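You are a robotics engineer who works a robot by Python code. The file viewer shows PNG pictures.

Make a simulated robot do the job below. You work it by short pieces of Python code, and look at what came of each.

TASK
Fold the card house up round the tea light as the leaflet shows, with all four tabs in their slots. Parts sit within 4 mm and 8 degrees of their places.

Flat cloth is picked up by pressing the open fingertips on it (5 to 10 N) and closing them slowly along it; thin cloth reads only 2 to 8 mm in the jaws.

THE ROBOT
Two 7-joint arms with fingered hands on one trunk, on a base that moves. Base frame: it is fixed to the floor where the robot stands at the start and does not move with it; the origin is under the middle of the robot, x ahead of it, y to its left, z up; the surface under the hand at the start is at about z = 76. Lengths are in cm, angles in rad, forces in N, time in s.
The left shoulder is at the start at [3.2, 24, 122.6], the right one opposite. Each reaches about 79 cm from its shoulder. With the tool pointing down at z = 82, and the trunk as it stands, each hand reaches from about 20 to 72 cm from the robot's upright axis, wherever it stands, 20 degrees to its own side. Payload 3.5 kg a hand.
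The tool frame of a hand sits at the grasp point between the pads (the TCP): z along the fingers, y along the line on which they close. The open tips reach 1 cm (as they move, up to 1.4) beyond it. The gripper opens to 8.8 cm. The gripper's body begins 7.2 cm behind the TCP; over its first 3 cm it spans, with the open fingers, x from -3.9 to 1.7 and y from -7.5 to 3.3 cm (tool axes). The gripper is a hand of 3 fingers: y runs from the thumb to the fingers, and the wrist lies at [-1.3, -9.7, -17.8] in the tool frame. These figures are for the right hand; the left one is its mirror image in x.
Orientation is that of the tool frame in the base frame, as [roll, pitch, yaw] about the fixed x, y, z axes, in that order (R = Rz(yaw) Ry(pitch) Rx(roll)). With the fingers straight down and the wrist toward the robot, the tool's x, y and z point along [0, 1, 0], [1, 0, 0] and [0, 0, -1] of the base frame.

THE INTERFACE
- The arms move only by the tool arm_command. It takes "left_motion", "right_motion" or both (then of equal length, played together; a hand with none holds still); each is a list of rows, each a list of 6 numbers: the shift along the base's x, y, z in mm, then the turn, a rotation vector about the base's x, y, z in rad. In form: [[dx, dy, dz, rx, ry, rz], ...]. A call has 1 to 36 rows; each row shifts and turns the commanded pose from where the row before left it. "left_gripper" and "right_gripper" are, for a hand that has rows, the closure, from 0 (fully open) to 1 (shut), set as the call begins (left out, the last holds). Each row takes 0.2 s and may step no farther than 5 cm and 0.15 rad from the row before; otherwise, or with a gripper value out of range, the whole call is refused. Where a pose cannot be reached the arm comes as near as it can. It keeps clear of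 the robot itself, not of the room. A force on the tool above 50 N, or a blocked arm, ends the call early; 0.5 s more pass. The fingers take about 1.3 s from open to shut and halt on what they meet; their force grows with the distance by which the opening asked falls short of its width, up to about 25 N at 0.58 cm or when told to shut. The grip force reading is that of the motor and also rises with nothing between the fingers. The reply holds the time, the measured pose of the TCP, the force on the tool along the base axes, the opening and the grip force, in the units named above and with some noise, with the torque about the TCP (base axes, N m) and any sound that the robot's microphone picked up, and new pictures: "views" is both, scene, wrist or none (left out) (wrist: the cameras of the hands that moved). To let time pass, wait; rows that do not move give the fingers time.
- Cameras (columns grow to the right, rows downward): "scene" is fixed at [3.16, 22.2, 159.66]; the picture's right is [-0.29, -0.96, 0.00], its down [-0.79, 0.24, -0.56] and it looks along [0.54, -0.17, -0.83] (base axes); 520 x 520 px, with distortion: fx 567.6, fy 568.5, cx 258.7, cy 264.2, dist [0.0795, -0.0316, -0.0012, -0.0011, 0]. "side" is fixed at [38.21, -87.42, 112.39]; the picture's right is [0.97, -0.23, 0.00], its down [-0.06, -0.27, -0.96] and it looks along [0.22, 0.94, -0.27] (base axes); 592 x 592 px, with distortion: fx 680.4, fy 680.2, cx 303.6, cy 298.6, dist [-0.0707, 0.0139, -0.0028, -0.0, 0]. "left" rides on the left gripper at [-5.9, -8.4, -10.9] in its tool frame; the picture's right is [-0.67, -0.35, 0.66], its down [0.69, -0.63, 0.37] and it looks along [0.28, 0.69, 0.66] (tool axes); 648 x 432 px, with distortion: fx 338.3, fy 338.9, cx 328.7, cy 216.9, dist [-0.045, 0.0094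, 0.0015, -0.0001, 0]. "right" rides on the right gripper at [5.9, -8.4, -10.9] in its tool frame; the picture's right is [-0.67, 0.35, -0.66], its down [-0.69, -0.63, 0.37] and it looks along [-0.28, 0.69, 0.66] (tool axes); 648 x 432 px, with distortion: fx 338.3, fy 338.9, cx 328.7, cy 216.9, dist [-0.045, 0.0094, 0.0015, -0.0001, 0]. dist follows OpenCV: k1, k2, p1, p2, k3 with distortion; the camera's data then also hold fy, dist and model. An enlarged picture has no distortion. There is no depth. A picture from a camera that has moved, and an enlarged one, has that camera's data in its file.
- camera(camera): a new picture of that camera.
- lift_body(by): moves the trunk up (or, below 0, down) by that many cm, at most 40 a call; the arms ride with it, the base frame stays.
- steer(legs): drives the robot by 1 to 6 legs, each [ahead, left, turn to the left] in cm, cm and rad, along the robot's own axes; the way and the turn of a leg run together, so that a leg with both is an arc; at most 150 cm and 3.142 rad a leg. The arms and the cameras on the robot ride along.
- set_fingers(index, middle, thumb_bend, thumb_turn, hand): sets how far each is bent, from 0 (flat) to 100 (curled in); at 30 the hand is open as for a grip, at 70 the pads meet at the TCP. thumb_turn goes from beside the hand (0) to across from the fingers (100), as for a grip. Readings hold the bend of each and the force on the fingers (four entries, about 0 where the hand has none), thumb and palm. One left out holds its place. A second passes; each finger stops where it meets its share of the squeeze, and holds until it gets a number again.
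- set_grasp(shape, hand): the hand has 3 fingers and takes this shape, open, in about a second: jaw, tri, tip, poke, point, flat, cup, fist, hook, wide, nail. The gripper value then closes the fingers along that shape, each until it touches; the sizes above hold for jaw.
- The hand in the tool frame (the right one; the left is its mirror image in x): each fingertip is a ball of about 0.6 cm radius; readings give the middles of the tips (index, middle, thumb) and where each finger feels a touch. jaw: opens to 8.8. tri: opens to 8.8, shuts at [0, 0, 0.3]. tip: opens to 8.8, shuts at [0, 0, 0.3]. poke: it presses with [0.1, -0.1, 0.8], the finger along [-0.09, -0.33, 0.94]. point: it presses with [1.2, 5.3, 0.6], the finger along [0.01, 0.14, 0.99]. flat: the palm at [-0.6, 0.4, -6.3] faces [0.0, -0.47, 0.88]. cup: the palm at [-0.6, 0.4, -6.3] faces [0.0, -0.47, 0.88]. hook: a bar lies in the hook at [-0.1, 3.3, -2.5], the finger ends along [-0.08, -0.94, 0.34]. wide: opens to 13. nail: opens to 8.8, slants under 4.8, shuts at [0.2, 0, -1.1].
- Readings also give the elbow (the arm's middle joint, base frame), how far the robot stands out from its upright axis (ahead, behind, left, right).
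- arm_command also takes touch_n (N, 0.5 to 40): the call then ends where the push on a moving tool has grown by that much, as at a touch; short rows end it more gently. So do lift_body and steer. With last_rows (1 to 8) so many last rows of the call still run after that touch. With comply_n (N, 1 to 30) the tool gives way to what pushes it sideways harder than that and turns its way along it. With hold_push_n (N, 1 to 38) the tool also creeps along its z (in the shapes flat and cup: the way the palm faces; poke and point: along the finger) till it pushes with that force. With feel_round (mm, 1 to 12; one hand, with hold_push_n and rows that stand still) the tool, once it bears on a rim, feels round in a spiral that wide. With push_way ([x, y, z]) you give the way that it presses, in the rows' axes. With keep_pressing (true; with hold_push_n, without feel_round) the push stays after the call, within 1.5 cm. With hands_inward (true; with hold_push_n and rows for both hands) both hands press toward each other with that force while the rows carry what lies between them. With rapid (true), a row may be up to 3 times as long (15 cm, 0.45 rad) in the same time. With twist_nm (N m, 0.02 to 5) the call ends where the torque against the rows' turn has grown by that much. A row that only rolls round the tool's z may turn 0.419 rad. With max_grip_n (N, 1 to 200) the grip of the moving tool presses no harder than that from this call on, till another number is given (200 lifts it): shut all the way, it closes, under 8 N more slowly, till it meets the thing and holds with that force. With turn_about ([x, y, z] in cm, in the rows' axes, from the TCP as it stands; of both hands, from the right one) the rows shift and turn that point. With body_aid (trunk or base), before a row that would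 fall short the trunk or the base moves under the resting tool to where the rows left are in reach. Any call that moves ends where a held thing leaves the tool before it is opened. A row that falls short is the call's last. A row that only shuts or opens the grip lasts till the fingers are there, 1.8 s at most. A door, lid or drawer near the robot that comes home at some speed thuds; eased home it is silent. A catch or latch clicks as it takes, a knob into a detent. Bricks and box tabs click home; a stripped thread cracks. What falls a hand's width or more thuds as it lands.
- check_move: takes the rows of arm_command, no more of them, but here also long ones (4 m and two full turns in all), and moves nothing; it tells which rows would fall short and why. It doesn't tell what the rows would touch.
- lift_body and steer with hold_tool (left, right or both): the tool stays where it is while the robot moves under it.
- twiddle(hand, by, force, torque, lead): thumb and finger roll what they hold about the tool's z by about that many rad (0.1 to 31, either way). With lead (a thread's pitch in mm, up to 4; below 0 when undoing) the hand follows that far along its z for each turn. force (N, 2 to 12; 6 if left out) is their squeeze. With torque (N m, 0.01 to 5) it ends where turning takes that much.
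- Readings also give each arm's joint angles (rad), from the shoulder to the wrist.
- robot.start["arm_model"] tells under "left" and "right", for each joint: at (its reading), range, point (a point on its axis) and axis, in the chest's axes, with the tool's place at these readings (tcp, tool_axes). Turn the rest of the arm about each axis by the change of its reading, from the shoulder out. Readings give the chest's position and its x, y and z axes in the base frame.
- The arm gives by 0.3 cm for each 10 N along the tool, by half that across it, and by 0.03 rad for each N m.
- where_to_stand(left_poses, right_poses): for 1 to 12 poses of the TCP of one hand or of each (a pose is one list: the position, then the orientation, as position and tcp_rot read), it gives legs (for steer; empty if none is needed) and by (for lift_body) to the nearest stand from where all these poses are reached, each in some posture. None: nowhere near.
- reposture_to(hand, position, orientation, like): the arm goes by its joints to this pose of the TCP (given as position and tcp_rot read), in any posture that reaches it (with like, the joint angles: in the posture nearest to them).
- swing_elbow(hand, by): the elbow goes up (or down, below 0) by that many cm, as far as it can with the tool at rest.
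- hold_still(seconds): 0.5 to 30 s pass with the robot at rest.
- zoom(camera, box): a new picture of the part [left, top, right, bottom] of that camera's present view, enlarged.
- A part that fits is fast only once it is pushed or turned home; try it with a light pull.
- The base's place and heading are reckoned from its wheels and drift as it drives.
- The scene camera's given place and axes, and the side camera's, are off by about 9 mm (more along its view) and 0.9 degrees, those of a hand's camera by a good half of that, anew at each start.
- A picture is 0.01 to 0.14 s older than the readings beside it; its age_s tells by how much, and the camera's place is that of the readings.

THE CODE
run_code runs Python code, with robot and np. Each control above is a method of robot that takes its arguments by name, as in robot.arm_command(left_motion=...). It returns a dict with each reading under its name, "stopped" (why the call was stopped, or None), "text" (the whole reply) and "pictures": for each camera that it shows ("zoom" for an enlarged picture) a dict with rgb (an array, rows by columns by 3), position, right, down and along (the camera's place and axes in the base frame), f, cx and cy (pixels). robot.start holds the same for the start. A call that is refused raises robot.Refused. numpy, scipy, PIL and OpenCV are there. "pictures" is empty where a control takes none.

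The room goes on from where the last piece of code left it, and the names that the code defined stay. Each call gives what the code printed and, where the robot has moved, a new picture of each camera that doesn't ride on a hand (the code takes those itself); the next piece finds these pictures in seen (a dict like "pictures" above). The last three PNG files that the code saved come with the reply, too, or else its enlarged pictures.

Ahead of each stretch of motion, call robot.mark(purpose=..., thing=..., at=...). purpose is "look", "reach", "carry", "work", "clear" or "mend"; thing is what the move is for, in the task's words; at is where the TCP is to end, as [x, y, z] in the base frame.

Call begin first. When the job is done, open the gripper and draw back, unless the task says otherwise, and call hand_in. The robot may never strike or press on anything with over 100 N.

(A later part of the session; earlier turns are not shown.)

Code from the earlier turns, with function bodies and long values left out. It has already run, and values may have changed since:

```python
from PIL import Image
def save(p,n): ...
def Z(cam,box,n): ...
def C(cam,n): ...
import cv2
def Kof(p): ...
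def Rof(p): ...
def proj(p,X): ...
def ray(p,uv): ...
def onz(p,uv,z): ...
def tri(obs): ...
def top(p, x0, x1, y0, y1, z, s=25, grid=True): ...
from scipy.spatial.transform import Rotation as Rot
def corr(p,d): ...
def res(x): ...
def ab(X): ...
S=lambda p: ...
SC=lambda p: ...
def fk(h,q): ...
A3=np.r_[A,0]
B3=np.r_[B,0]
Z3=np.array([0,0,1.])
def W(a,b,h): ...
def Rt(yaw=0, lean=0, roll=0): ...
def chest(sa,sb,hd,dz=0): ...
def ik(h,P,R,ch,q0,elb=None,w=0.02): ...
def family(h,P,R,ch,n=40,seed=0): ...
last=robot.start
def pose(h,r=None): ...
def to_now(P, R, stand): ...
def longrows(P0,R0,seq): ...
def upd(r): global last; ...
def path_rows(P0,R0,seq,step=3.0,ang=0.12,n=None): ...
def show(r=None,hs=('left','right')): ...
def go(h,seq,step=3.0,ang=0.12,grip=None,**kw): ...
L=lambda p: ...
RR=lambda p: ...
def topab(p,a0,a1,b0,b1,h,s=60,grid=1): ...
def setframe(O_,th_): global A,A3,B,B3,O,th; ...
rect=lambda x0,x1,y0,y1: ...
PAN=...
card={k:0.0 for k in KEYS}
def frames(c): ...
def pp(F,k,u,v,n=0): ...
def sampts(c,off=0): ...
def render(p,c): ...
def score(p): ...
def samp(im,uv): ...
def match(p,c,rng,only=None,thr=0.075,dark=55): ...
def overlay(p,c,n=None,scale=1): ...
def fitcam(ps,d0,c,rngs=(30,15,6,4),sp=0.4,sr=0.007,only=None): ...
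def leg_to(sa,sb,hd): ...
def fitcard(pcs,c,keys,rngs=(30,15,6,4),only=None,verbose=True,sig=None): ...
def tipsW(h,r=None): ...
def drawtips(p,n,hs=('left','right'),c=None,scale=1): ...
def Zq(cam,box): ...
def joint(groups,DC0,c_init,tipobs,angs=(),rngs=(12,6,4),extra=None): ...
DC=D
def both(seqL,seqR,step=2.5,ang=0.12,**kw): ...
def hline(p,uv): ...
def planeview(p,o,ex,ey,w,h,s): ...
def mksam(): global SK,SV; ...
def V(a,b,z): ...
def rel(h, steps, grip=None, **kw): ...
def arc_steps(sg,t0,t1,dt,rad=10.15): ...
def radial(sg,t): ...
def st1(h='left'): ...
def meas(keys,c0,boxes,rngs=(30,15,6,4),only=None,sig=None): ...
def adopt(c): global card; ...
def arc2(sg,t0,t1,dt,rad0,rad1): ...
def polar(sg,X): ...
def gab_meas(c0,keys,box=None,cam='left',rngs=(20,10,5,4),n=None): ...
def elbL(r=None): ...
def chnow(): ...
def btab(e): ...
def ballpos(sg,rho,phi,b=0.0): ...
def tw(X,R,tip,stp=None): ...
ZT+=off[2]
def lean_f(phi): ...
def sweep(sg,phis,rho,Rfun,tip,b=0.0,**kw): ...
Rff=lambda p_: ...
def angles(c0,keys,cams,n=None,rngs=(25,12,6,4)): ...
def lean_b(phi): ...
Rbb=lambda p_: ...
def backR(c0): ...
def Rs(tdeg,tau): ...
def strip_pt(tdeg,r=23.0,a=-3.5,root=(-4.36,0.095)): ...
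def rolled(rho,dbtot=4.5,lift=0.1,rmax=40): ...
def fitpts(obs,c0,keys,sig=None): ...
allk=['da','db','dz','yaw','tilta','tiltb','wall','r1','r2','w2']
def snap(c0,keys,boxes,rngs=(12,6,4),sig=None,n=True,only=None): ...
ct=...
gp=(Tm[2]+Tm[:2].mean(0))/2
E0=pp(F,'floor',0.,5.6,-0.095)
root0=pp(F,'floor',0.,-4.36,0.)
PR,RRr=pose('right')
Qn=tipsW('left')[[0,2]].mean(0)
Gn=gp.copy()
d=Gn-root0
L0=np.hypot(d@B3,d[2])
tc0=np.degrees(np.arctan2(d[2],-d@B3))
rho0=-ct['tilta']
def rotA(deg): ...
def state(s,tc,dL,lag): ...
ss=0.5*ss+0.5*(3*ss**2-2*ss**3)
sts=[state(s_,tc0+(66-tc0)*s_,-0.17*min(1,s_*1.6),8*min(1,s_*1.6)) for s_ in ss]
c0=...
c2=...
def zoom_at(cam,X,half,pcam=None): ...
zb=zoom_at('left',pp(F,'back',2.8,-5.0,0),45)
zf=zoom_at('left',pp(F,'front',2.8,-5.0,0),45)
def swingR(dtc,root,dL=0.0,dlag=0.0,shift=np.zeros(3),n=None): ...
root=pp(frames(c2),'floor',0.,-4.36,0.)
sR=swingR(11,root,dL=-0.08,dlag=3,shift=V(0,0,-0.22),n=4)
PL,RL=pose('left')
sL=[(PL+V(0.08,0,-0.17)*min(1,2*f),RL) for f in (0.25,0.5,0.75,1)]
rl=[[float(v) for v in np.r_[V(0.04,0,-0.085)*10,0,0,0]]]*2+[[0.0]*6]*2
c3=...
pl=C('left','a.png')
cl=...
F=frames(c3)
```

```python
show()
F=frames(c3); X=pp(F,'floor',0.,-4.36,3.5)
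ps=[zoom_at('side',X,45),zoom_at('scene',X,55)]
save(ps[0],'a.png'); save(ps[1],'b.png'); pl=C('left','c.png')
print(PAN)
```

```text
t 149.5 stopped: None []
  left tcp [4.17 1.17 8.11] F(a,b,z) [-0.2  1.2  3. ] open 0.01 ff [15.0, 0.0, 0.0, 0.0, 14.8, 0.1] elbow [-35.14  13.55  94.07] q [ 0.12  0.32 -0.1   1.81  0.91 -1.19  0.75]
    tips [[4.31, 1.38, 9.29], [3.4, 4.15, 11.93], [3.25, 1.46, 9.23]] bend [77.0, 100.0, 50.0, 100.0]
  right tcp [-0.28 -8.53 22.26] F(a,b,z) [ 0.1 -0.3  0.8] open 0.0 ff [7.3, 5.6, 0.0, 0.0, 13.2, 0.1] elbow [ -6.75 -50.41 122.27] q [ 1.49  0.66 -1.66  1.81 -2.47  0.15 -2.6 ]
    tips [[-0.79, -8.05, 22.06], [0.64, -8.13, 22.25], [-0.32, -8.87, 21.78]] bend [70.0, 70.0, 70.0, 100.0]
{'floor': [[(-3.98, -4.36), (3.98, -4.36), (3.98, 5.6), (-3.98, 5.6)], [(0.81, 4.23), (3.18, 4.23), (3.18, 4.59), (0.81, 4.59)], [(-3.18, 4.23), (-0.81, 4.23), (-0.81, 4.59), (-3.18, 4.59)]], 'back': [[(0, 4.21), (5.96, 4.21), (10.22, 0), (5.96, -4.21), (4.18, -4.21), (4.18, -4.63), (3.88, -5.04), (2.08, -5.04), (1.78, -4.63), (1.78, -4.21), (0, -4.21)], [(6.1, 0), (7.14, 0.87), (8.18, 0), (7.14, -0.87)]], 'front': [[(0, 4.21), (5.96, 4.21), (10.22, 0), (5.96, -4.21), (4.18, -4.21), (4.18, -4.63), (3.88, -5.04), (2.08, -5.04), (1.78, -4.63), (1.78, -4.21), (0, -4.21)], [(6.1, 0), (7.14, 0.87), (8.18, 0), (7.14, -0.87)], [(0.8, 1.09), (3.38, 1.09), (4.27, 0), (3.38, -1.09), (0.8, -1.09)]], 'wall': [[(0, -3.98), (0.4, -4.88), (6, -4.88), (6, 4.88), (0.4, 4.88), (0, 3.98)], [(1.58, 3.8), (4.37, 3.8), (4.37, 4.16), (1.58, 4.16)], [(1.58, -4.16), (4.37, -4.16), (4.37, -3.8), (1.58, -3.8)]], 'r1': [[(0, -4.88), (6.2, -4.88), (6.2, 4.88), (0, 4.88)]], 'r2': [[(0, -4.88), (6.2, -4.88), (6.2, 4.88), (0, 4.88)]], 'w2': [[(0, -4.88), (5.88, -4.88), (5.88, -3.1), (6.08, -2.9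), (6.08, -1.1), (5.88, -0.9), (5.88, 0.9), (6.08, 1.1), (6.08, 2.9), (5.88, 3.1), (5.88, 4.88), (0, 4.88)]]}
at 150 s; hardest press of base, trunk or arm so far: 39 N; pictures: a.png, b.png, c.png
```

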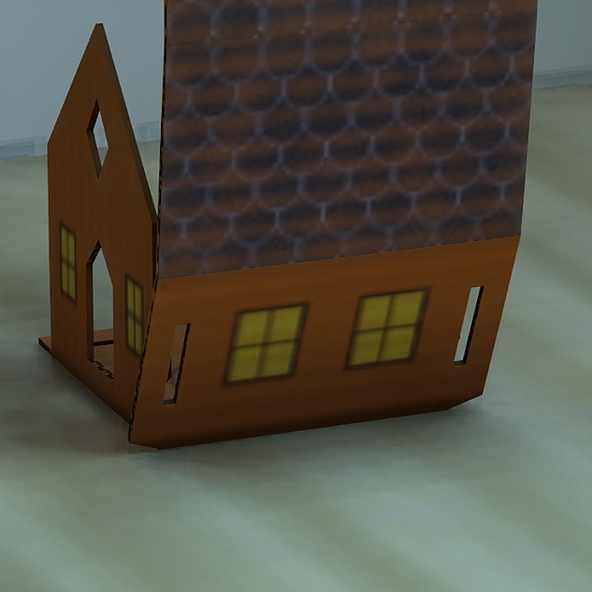

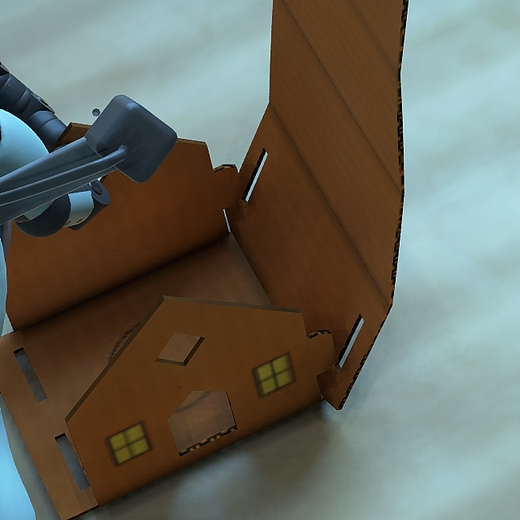

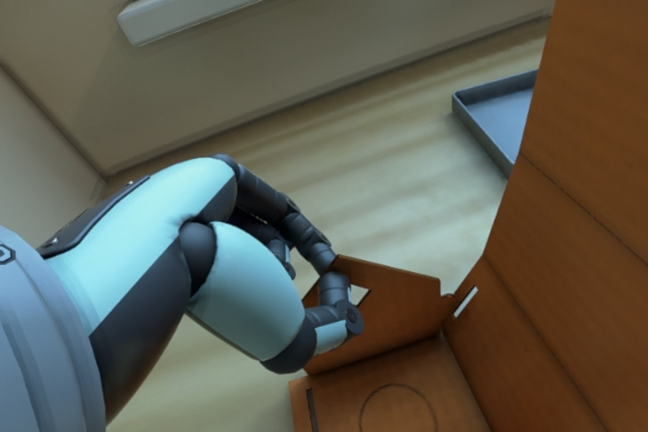

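```python
root=pp(frames(c3),'floor',0.,-4.36,0.)
seq=swingR(11,root,dL=0.0,dlag=6,n=4)
robot.mark(purpose='work',thing='slotted wall of the card house',at=[float(v) for v in seq[-1][0]])
r=go('right',seq); show(); print(r['text'][-300:])
F=frames(c3); X=pp(F,'floor',0.,-4.36,3.5)
ps=[zoom_at('side',X,45),zoom_at('scene',X,55)]
save(ps[0],'a.png'); save(ps[1],'b.png'); pl=C('left','c.png'); print(ab(np.array(pl['position']))[0]-[0,0,ZT])
```

```text
chord 22.45 76.8
t 150.8 stopped: None []
  left tcp [4.17 1.15 8.11] F(a,b,z) [-0.7  0.7  4.6] open 0.01 ff [14.8, 0.1, 0.0, 0.1, 14.8, 0.0] elbow [-35.14  13.55  94.07] q [ 0.12  0.32 -0.1   1.82  0.9  -1.19  0.75]
    tips [[4.3, 1.36, 9.29], [3.4, 4.14, 11.92], [3.25, 1.44, 9.23]] bend [77.0, 100.0, 50.0, 100.0]
  right tcp [-0.15 -4.12 22.82] F(a,b,z) [-0.1  0.   0.7] open 0.0 ff [7.2, 6.2, 0.1, 0.0, 13.7, 0.0] elbow [ -5.8  -44.7  125.68] q [ 1.64  0.5  -1.74  1.7  -2.37  0.21 -2.56]
    tips [[-0.7, -3.74, 22.48], [0.67, -3.62, 22.74], [-0.21, -4.65, 22.47]] bend [70.0, 71.0, 70.0, 100.0]
nk travel left (down, up): [-30.3, 15.1]
robot x, y, heading: [18.11, -3.3, 0.258]
stands out: [50.7, 26.4, 39.5, 32.2]
chest position: [17.16, -3.66, 122.78]
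chest axes: [[0.9649, 0.2546, -0.0639], [-0.2551, 0.9669, -0.0009], [0.0616, 0.0171, 0.998]]
hardest press of base, trunk or arm so far: 39 N
[-4.58        0.43       20.27570571]
at 151 s; hardest press of base, trunk or arm so far: 39 N; pictures: scene, side, a.png, b.png, c.png
```

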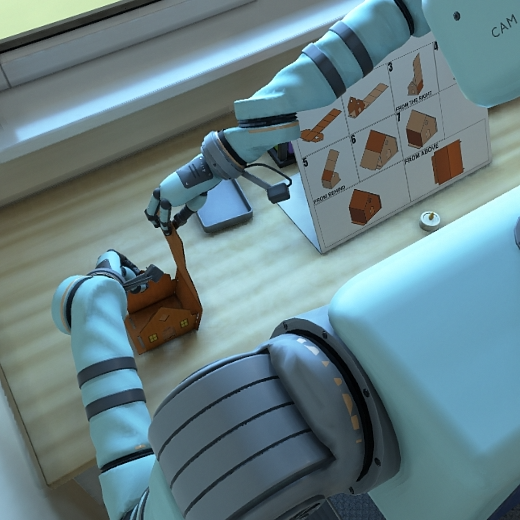

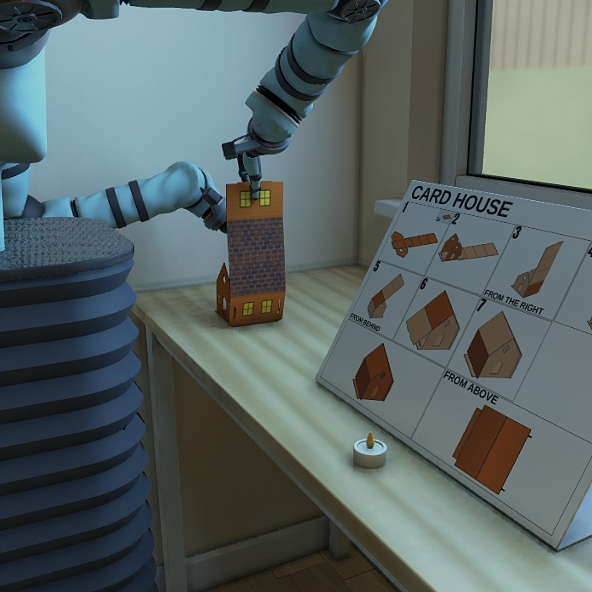

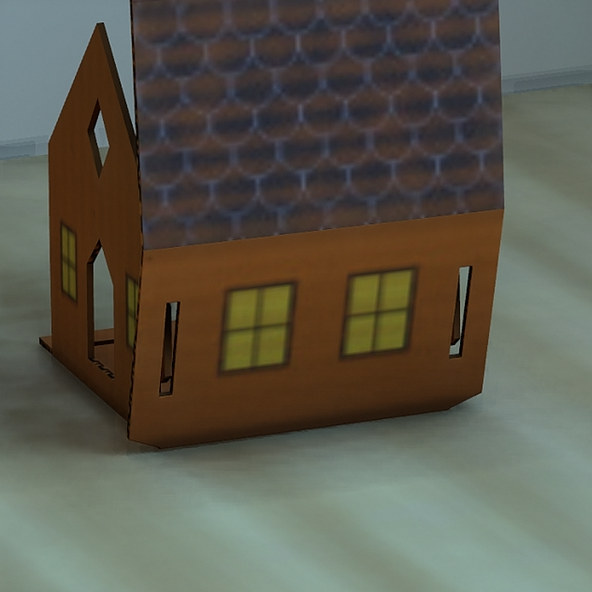

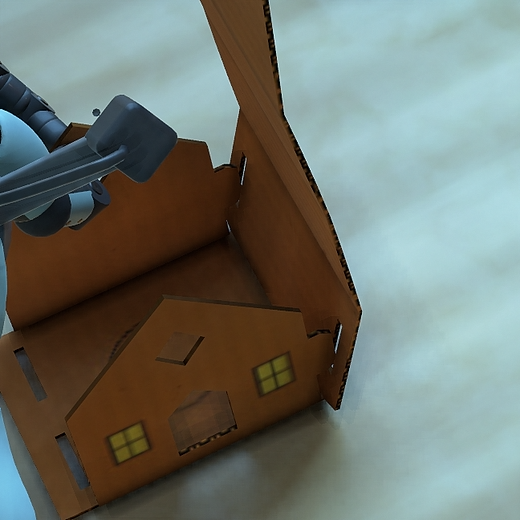

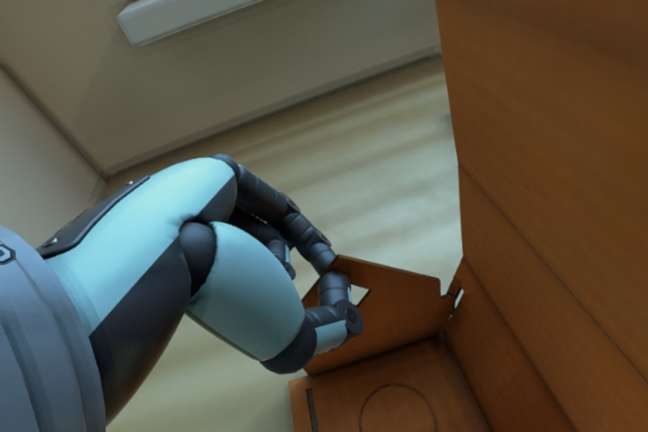

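```python
F=frames(c3)
pa=zoom_at('side',pp(F,'floor',0.,-4.36,11.),95); pb=zoom_at('scene',pp(F,'floor',0.,-3.,10.),85)
c4=fitcard([pa,pb]+ps,{**c3,'wall':74,'r1':18,'r2':5,'w2':-8},['da','db','yaw','wall','r1','r2','w2','front','back'],rngs=(20,10,5,3))
overlay(pa,c4,'a.png',1.3); overlay(pb,c4,'b.png',1.5)
z1=zoom_at('side',pp(frames(c4),'wall',3.,-3.98,0.),16); z2=zoom_at('side',pp(frames(c4),'wall',3.,3.98,0.),16)
Image.fromarray(np.hstack([z1['rgb'],z2['rgb']]).astype('uint8')).save('c.png')
```

```text
n [280, 278, 174, 239] med 0.45 {'da': 0.09, 'db': 1.05, 'yaw': -0.77, 'wall': 73.46, 'r1': 20.07, 'r2': 3.47, 'w2': -9.75, 'front': 90.39, 'back': 90.65}
at 151 s; hardest press of base, trunk or arm so far: 39 N; pictures: a.png, b.png, c.png
```

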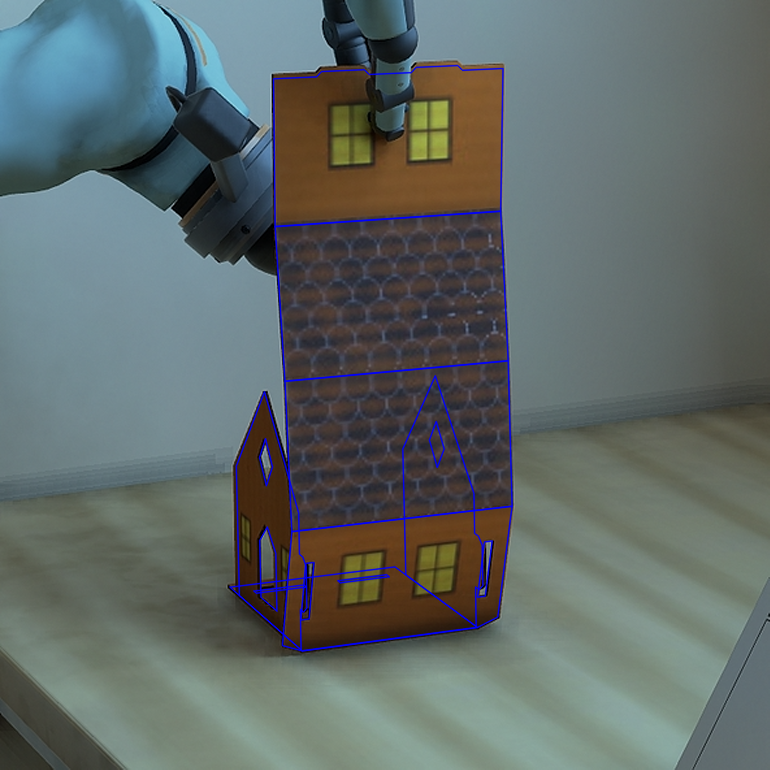

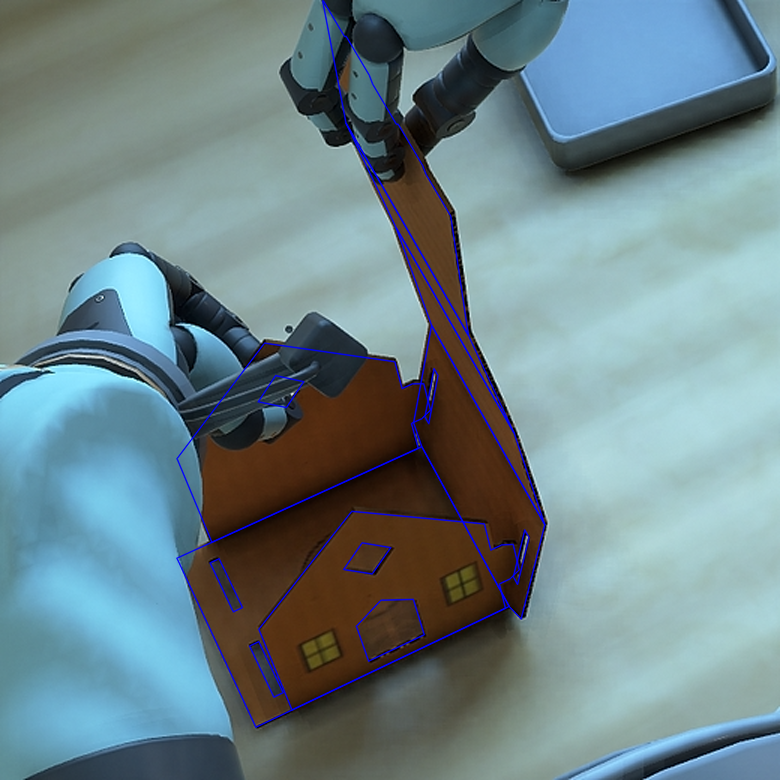

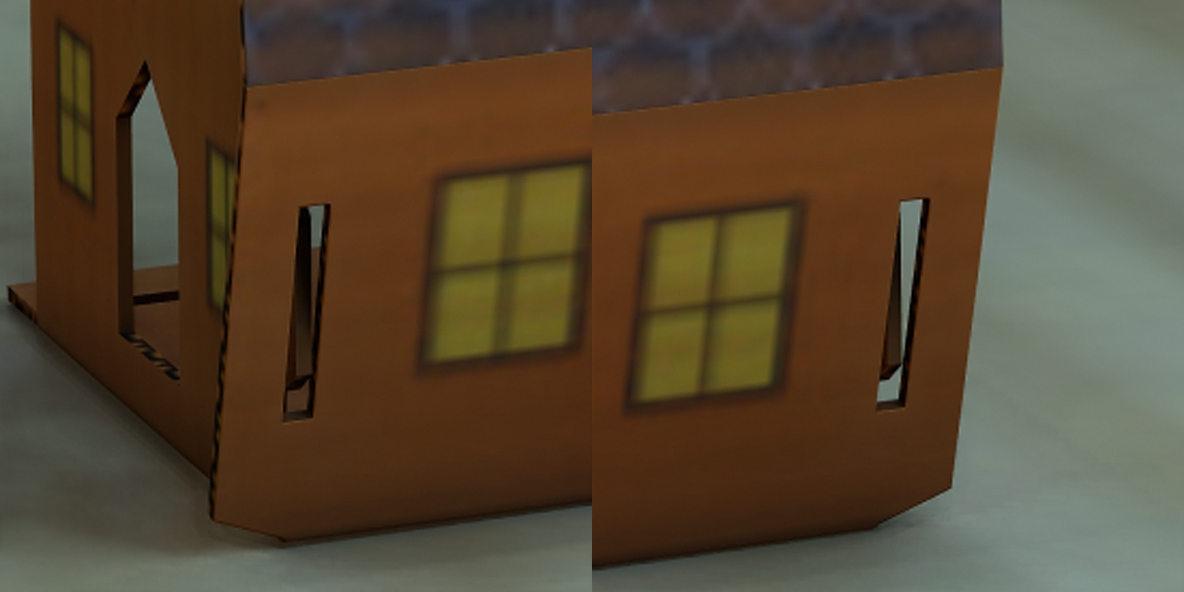

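```python
X=np.array(pl['position'])
z1=zoom_at('side',X,30); z2=zoom_at('scene',X,35)
def grid(p,pts):
    im=np.asarray(p['rgb']).astype('uint8').copy()
    for q in pts:
        u,v=proj(p,q)[0]; cv2.circle(im,(int(u),int(v)),3,(255,0,0),-1)
    return im
PL,RL=pose('left')
cr,cd,ca=[np.array(pl[k]) for k in('right','down','along')]
def boxpts(w,h,d0,d1): return [X+sx*w*cr+sy*h*cd+d*ca for sx in(-1,1) for sy in (-1,1) for d in (d0,d1)]
bp=boxpts(1.2,1.2,-3.0,-0.8)
Image.fromarray(grid(z1,[X]+bp)).save('a.png'); Image.fromarray(grid(z2,[X]+bp)).save('b.png')
print(np.round(ab(np.array(bp))-[0,0,ZT],1))
```

```text
[[-5.7  1.1 23.5]
 [-4.1  1.2 21.9]
 [-7.3  1.9 21.8]
 [-5.7  2.  20.3]
 [-6.2 -1.1 22.9]
 [-4.6 -1.1 21.4]
 [-7.8 -0.3 21.2]
 [-6.2 -0.3 19.7]]
at 151 s; hardest press of base, trunk or arm so far: 39 N; pictures: a.png, b.png
```

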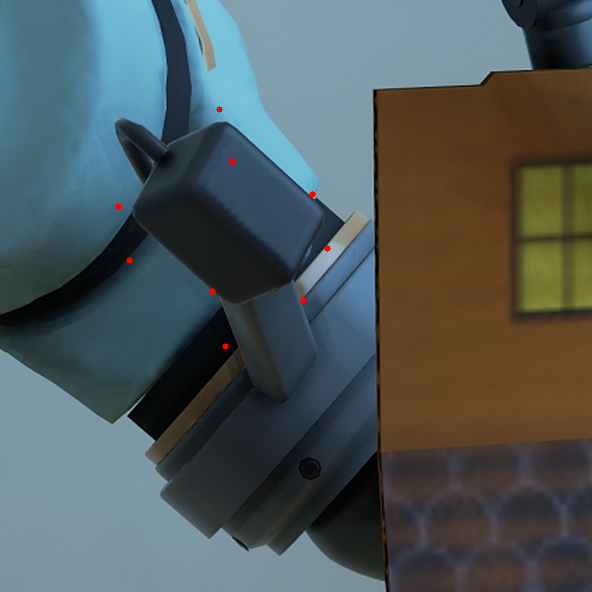

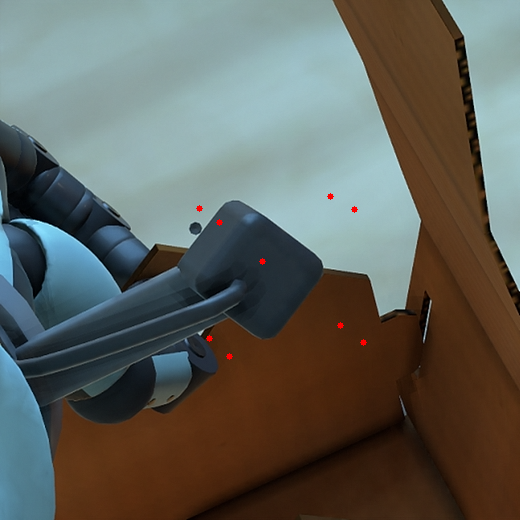

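```python
seq=swingR(6.5,root,dL=0.02,dlag=4.5,n=3)
robot.mark(purpose='work',thing='slotted wall of the card house',at=[float(v) for v in seq[-1][0]])
r=go('right',seq); show(); print([l for l in r['text'].split('\n') if 'sound' in l or 'click' in l or 'hear' in l])
F=frames(c4); X=pp(F,'floor',0.,-4.36,3.5)
ps=[zoom_at('side',X,45),zoom_at('scene',X,55)]
pa=zoom_at('side',pp(F,'floor',0.,-4.36,11.),95); pb=zoom_at('scene',pp(F,'floor',0.,-3.,10.),85)
c5=fitcard([pa,pb]+ps,{**c4,'wall':80,'r1':20,'r2':3,'w2':-13},['da','db','yaw','wall','r1','r2','w2','front','back'],rngs=(20,10,5,3))
save(ps[0],'a.png'); overlay(pb,c5,'b.png',1.5); pl=C('left','c.png')
```

```text
chord 22.42 88.1
t 151.7 stopped: None []
  left tcp [4.18 1.16 8.11] F(a,b,z) [ 0.5 -0.1  4.8] open 0.01 ff [14.8, 0.0, 0.0, 0.0, 14.8, 0.0] elbow [-35.14  13.55  94.07] q [ 0.12  0.32 -0.1   1.82  0.9  -1.19  0.75]
    tips [[4.31, 1.37, 9.29], [3.41, 4.15, 11.92], [3.26, 1.45, 9.23]] bend [77.0, 100.0, 50.0, 100.0]
  right tcp [-0.31 -1.63 22.69] F(a,b,z) [-1.   0.   1.4] open 0.0 ff [7.5, 6.3, 0.0, 0.0, 13.8, 0.0] elbow [ -5.69 -41.2  126.86] q [ 1.71  0.4  -1.78  1.62 -2.3   0.2  -2.54]
    tips [[-0.86, -1.26, 22.34], [0.51, -1.13, 22.6], [-0.36, -2.17, 22.36]] bend [70.0, 71.0, 70.0, 100.0]
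[]
n [252, 238, 122, 209] med 0.35 {'da': 0.02, 'db': 1.06, 'yaw': -0.38, 'wall': 83.8, 'r1': 18.19, 'r2': -2.22, 'w2': -9.2, 'front': 90.73, 'back': 90.11}
at 152 s; hardest press of base, trunk or arm so far: 39 N; pictures: scene, side, a.png, b.png, c.png
```

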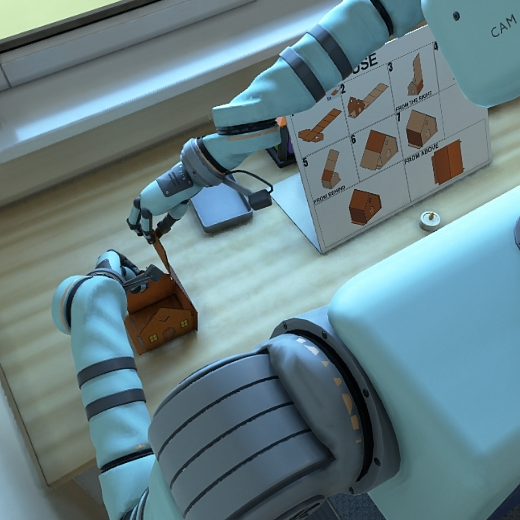

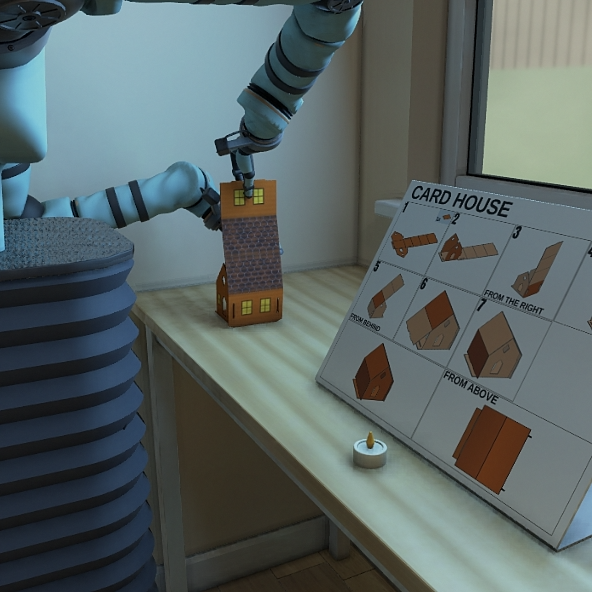

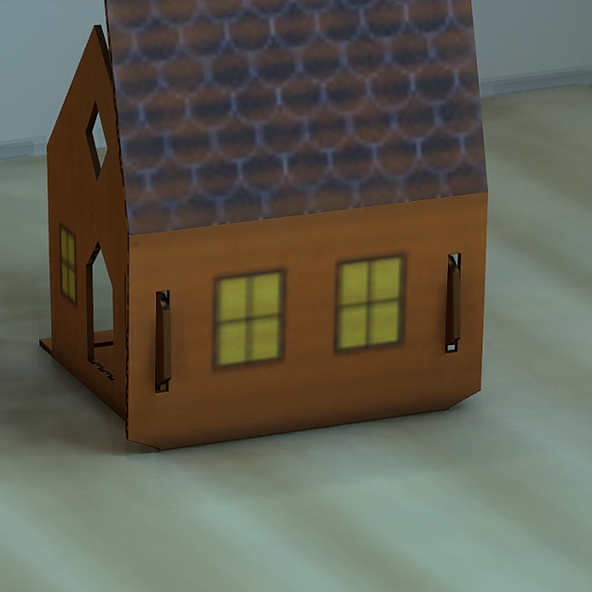

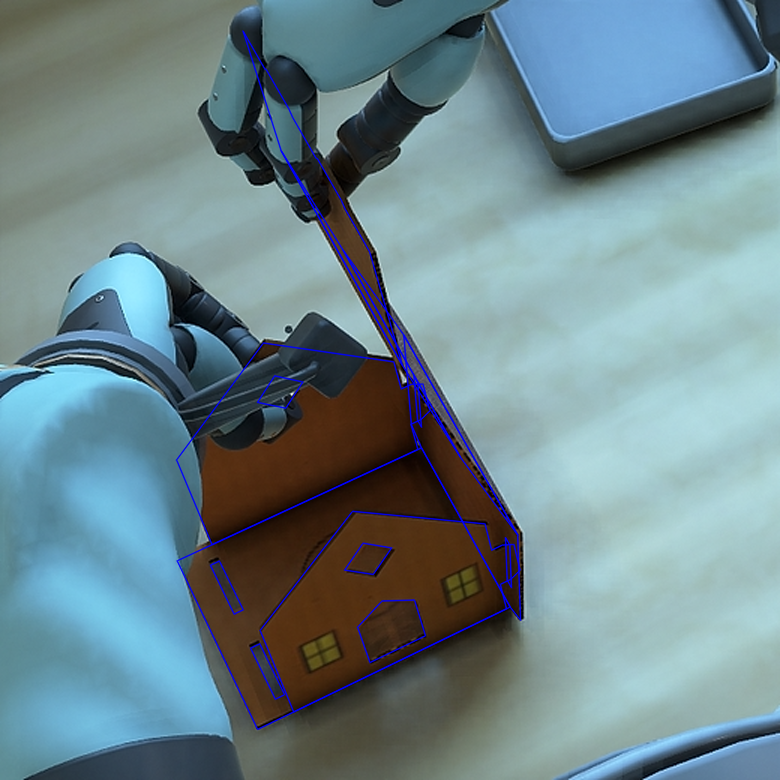

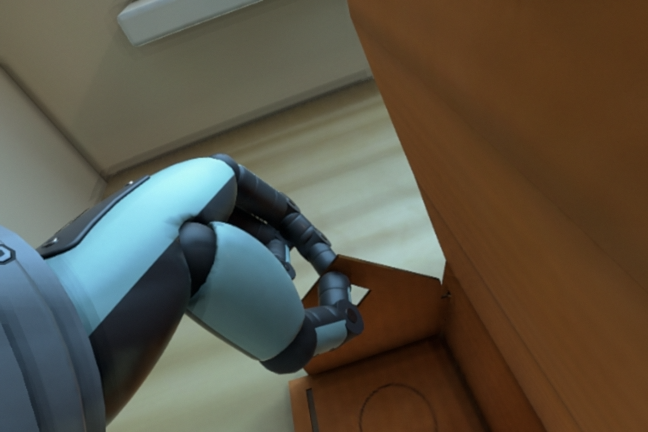

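```python
PL,RL=pose('left'); tl=np.array(last['left_fingertips'])@RL.T+PL; G=(tl[0]+tl[2])/2
Q=Rot.from_rotvec(-B3*np.radians(6.5)).as_matrix()
seqL=[(G+Q@(PL-G),Q@RL)]
seqR=swingR(5.0,root,dL=0.0,dlag=4,n=4)
rl=path_rows(PL,RL,seqL,3.0,0.06); rl=rl+[[0.]*6]*3
rr=[[0.]*6]+path_rows(*pose('right'),seqR,3.0,0.12)
print(len(rl),len(rr))
robot.mark(purpose='work',thing='slotted wall of the card house',at=[float(v) for v in seqR[-1][0]])
r=upd(robot.arm_command(left_motion=rl,right_motion=rr)); show(); print(elbL(),[l for l in r['text'].split('\n') if 'sound' in l or 'click' in l or 'hear' in l])
F=frames(c5); X=pp(F,'floor',0.,-4.36,3.5)
ps=[zoom_at('side',X,45),zoom_at('scene',X,55)]
pa=zoom_at('side',pp(F,'floor',0.,-4.36,11.),95); pb=zoom_at('scene',pp(F,'floor',0.,-3.,10.),85)
c6=fitcard([pa,pb]+ps,{**c5,'wall':88,'r1':20,'r2':-2,'w2':-11},['da','db','yaw','wall','r1','r2','w2','front','back'],rngs=(20,10,5,3))
save(ps[0],'a.png'); overlay(pb,c6,'b.png',1.5); overlay(pa,c6,'c.png',1.3)
```

```text
chord 22.34 94.5
5 5
t 153.2 stopped: None []
  left tcp [4.31 0.99 8.2 ] F(a,b,z) [-1.2  0.1  4.6] open 0.01 ff [15.0, 0.1, 0.0, 0.0, 16.1, 0.0] elbow [-37.26  12.78  93.63] q [ 0.06  0.3  -0.1   1.83  0.84 -1.03  0.64]
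    tips [[4.31, 1.19, 9.39], [3.09, 3.96, 11.9], [3.21, 1.3, 9.17]] bend [77.0, 100.0, 50.0, 100.0]
  right tcp [-0.1   0.36 22.65] F(a,b,z) [ 0.1 -0.8 -1.2] open 0.0 ff [7.4, 5.7, 0.0, 0.0, 14.0, 0.0] elbow [ -6.21 -38.3  127.41] q [ 1.77  0.32 -1.82  1.54 -2.23  0.17 -2.53]
    tips [[-0.65, 0.73, 22.29], [0.72, 0.86, 22.55], [-0.15, -0.18, 22.33]] bend [70.0, 71.0, 70.0, 100.0]
9.8 []
n [261, 180, 111, 161] med 0.44 {'da': 0.07, 'db': 1.05, 'yaw': -1.35, 'wall': 91.48, 'r1': 17.98, 'r2': -7.38, 'w2': -6.29, 'front': 90.69, 'back': 90.46}
at 153 s; hardest press of base, trunk or arm so far: 39 N; pictures: scene, side, a.png, b.png, c.png
```

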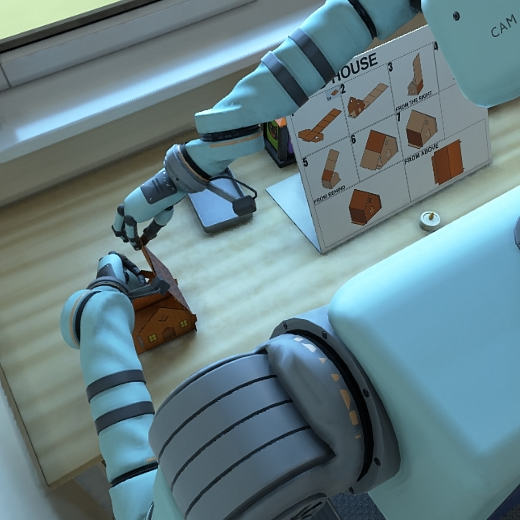

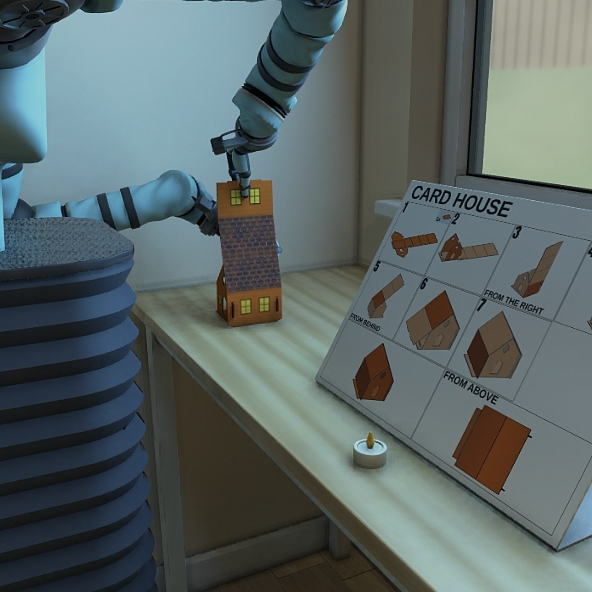

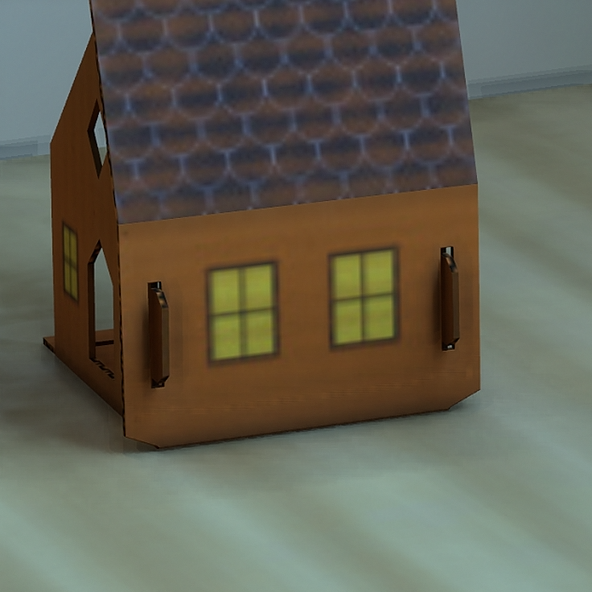

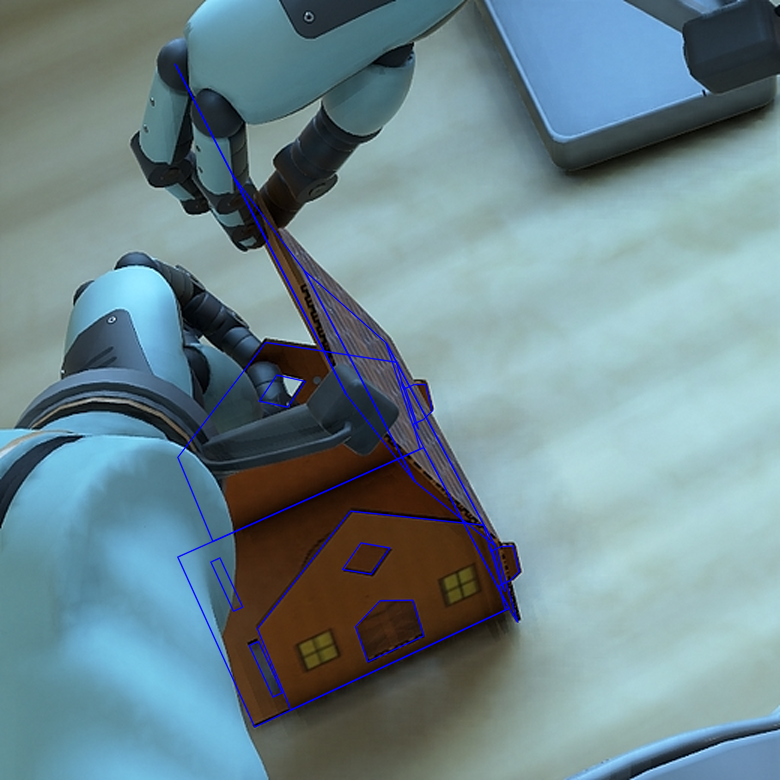

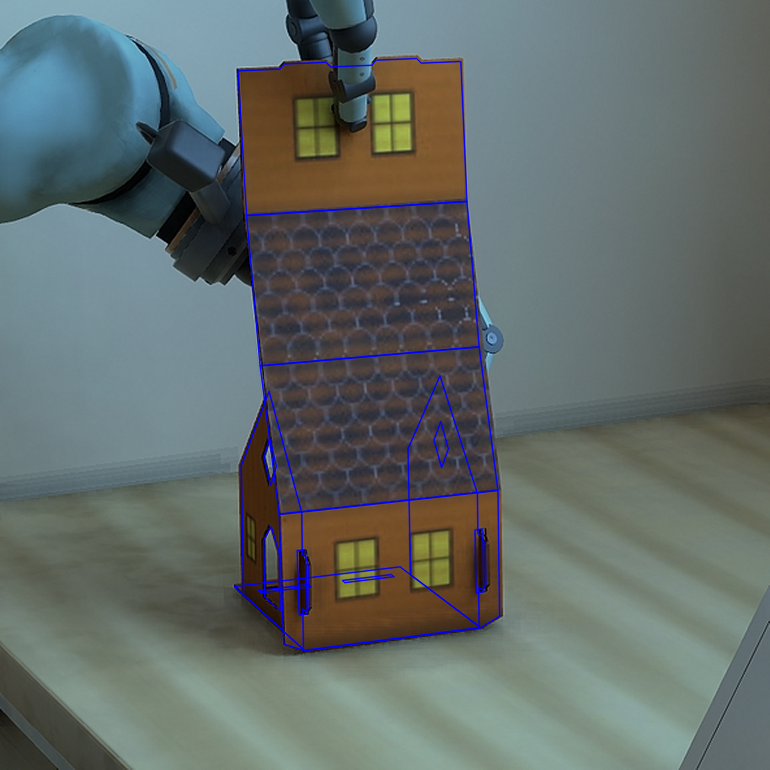

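```python
print(r['text'][:1500])
PR,RR_=pose('right')
P1=PR-B3*2.4+Z3*0.5
robot.mark(purpose='clear',thing='strip of the card house',at=[float(v) for v in P1])
r=go('right',[(P1,RR_)],step=0.62,grip=0.42); show(); print([l for l in r['text'].split('\n') if 'sound' in l or 'click' in l or 'hear' in l])
ps=[zoom_at('side',X,45),zoom_at('scene',X,55)]
pa=zoom_at('side',pp(F,'floor',0.,-4.36,11.),95); pb=zoom_at('scene',pp(F,'floor',0.,-3.,10.),85)
c7=fitcard([pa,pb]+ps,{**c6,'wall':86,'r1':5,'r2':-2,'w2':-2},['da','db','yaw','wall','r1','r2','w2','front','back'],rngs=(30,20,10,5,3))
save(ps[0],'a.png'); overlay(pb,c7,'b.png',1.5); overlay(pa,c7,'c.png',1.3)
```

```text
t: 153.2
left_position: [58.5, 27.03, 84.01]
left_tcp_rot: [2.973, 0.535, 1.842]
left_wrist_force: [-1.2, -0.2, 4.6]
left_torque: [0.02, 0.1, 0.0]
left_opening: 0.01
left_grasp_force: 15.2
left_shape: nail
left_bend: [77.0, 100.0, 50.0, 100.0]
left_finger forces: [15.0, 0.1, 0.0, 0.0, 16.1, 0.0]
left_fingertips: [[-0.43, 0.2, -1.11], [0.72, -0.26, -4.84], [-0.18, -0.9, -1.19]]
left_touch: [[-0.2, -0.22, -1.02], -, [0.08, -0.4, -0.57]]
left_joint angles: [0.063, 0.305, -0.098, 1.831, 0.843, -1.026, 0.642]
left_elbow: [15.36, 29.52, 93.63]
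right_position: [54.33, 25.46, 98.46]
right_tcp_rot: [2.866, 0.17, -2.967]
right_wrist_force: [0.3, -0.8, -1.2]
right_torque: [-0.11, 0.02, 0.02]
right_opening: 0.0
right_grasp_force: 12.3
right_shape: jaw
right_bend: [70.0, 71.0, 70.0, 100.0]
right_finger forces: [7.4, 5.7, 0.0, 0.0, 14.0, 0.0]
right_fingertips: [[0.62, 0.26, 0.34], [-0.77, 0.45, 0.37], [0.08, -0.61, 0.15]]
right_touch: [[0.58, 0.02, 0.21], [-0.81, 0.14, 0.24], [0.17, -0.18, 0.42]]
right_joint angles: [1.768, 0.325, -1.822, 1.539, -2.234, 0.166, -2.531]
right_elbow: [56.76, -13.61, 127.41]
left joints allow a turn about the tool's z of: [3.84, -0.698]
right joints allow a turn about the tool's z of: [0.349, 0.0]
trunk travel left (down, up): [-30.3, 15.1]
robot x, y, heading: [18.11, -3.3, 0.258]
stands out: [50.4, 26.4, 39.0, 30.0]
chest position: [17.17, -3.66, 122.78]
chest axes: [[0.9649, 0.2546, -0.0641], [-0.2552, 0.9669, -0.0008], [0.0618, 0.0171, 0.9979]]
hardest pre
t 154.4 stopped: None []
  left tcp [4.3  0.99 8.2 ] F(a,b,z) [-0.4  0.2  4.2] open 0.01 ff [15.0, 0.0, 0.1, 0.1, 15.7, 0.1] elbow [-37.26  12.78  93.63] q [ 0.06  0.3  -0.1   1.83  0.84 -1.02  0.64]
    tips [[4.3, 1.2, 9.39], [3.08, 3.96, 11.9], [3.2, 1.3, 9.17]] bend [77.0, 100.0, 50.0, 100.0]
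  right tcp [-0.27 -2.14 22.87] F(a,b,z) [ 0.7 -0.2  0.4] open 2.95 ff [0.0, 0.0, 0.0, 0.1, 0.1, 0.0] elbow [ -5.89 -40.89 127.23] q [ 1.74  0.41 -1.8   1.62 -2.28  0.19 -2.54]
    tips [[-0.67, 0.44, 23.13], [0.7, 0.1, 23.34], [-0.21, -4.62, 21.9]] bend [52.0, 55.0, 57.0, 100.0]
[]
n [266, 299, 138, 222] med 0.41 {'da': 0.06, 'db': 1.05, 'yaw': -1.73, 'wall': 79.65, 'r1': 10.82, 'r2': 1.58, 'w2': -1.24, 'front': 90.68, 'back': 90.43}
at 155 s; hardest press of base, trunk or arm so far: 39 N; pictures: scene, side, a.png, b.png, c.png
```

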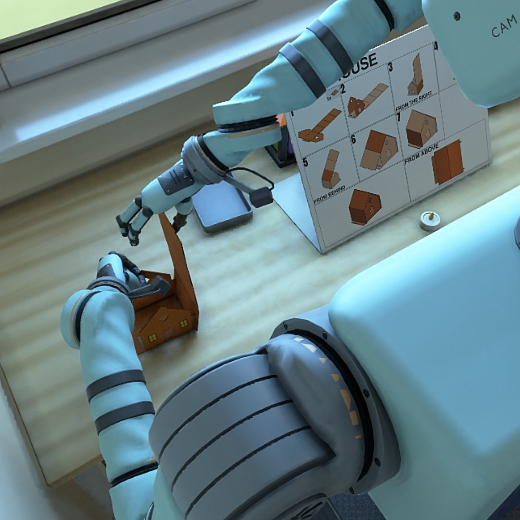

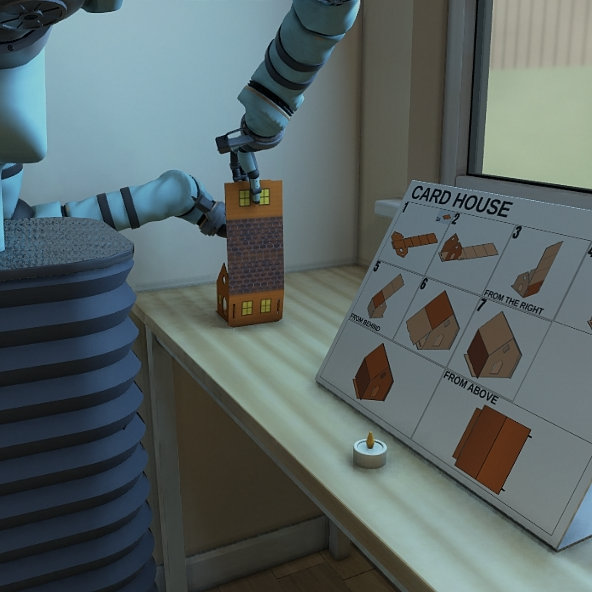

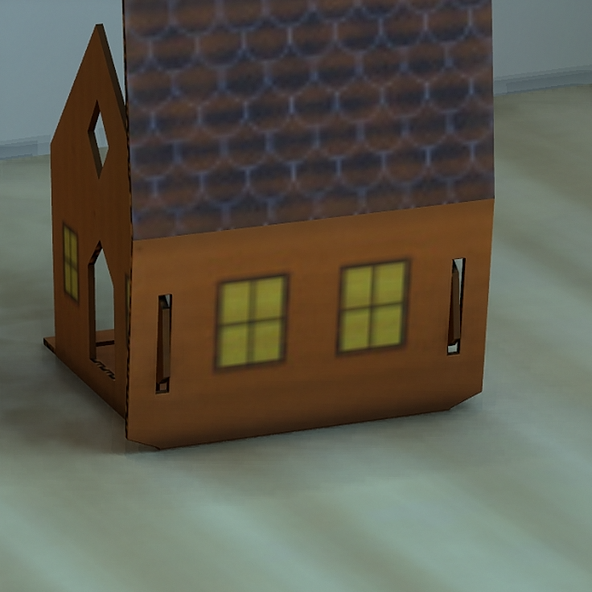

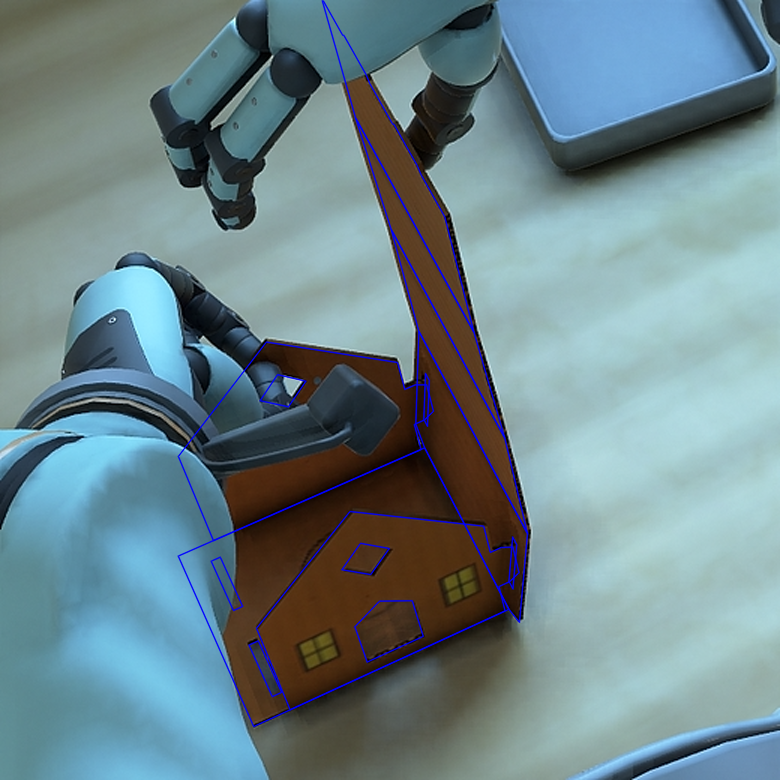

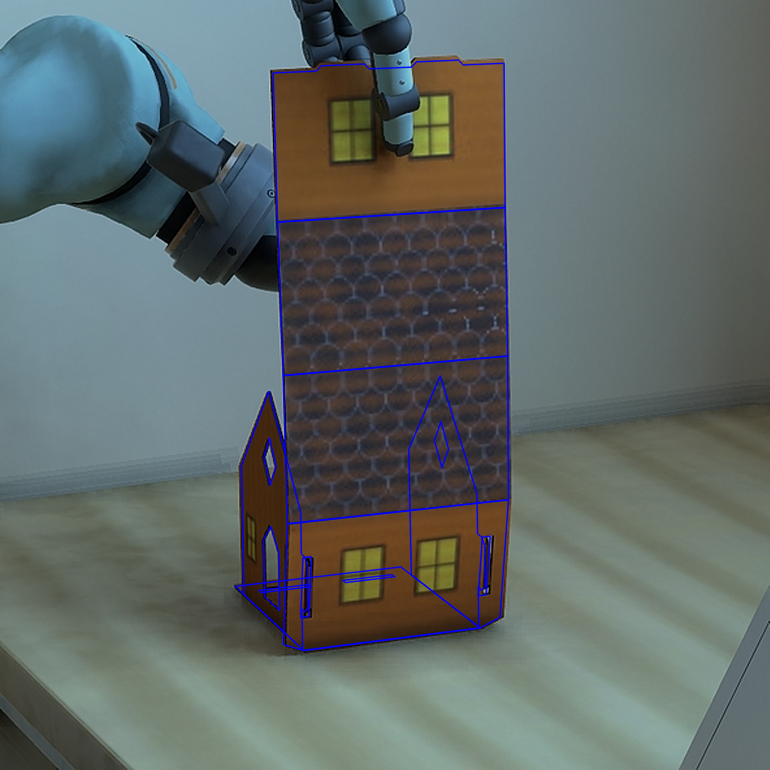

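```python
robot.mark(purpose='work',thing='back gable of the card house',at=[float(v) for v in pose('left')[0]+V(-0.5,0,0)])
r=rel('left',[(-0.5,0,0,3),(0,0,0,3)]); show(hs=('left',)); print([l for l in r['text'].split('\n') if 'mean' in l])
ps=[zoom_at('side',X,45),zoom_at('scene',X,55)]
c8=fitcard(ps,c7,['da','db','yaw','wall','r1','front','back','tiltb'],rngs=(10,5,3))
overlay(ps[1],c8,'b.png',1.5); save(ps[0],'a.png')
```

```text
t 155.8 stopped: None []
  left tcp [4.01 1.   8.11] F(a,b,z) [ 1.4 -1.1  3.6] open 0.01 ff [15.4, 0.1, 0.0, 0.1, 14.0, 0.0] elbow [-37.95  12.91  93.84] q [ 0.05  0.31 -0.1   1.84  0.84 -1.02  0.64]
    tips [[4.01, 1.21, 9.3], [2.78, 3.97, 11.81], [2.9, 1.31, 9.08]] bend [77.0, 100.0, 50.0, 100.0]
['left_mean force: [1.06, 0.0, 3.27]', 'right_mean force: [-0.13, -0.01, 0.13]']
n [164, 218] med 0.48 {'da': -0.17, 'db': 1.05, 'yaw': -1.88, 'wall': 79.2, 'r1': 10.81, 'front': 90.38, 'back': 91.46, 'tiltb': 0.23}
at 156 s; hardest press of base, trunk or arm so far: 39 N; pictures: scene, side, b.png, a.png
```

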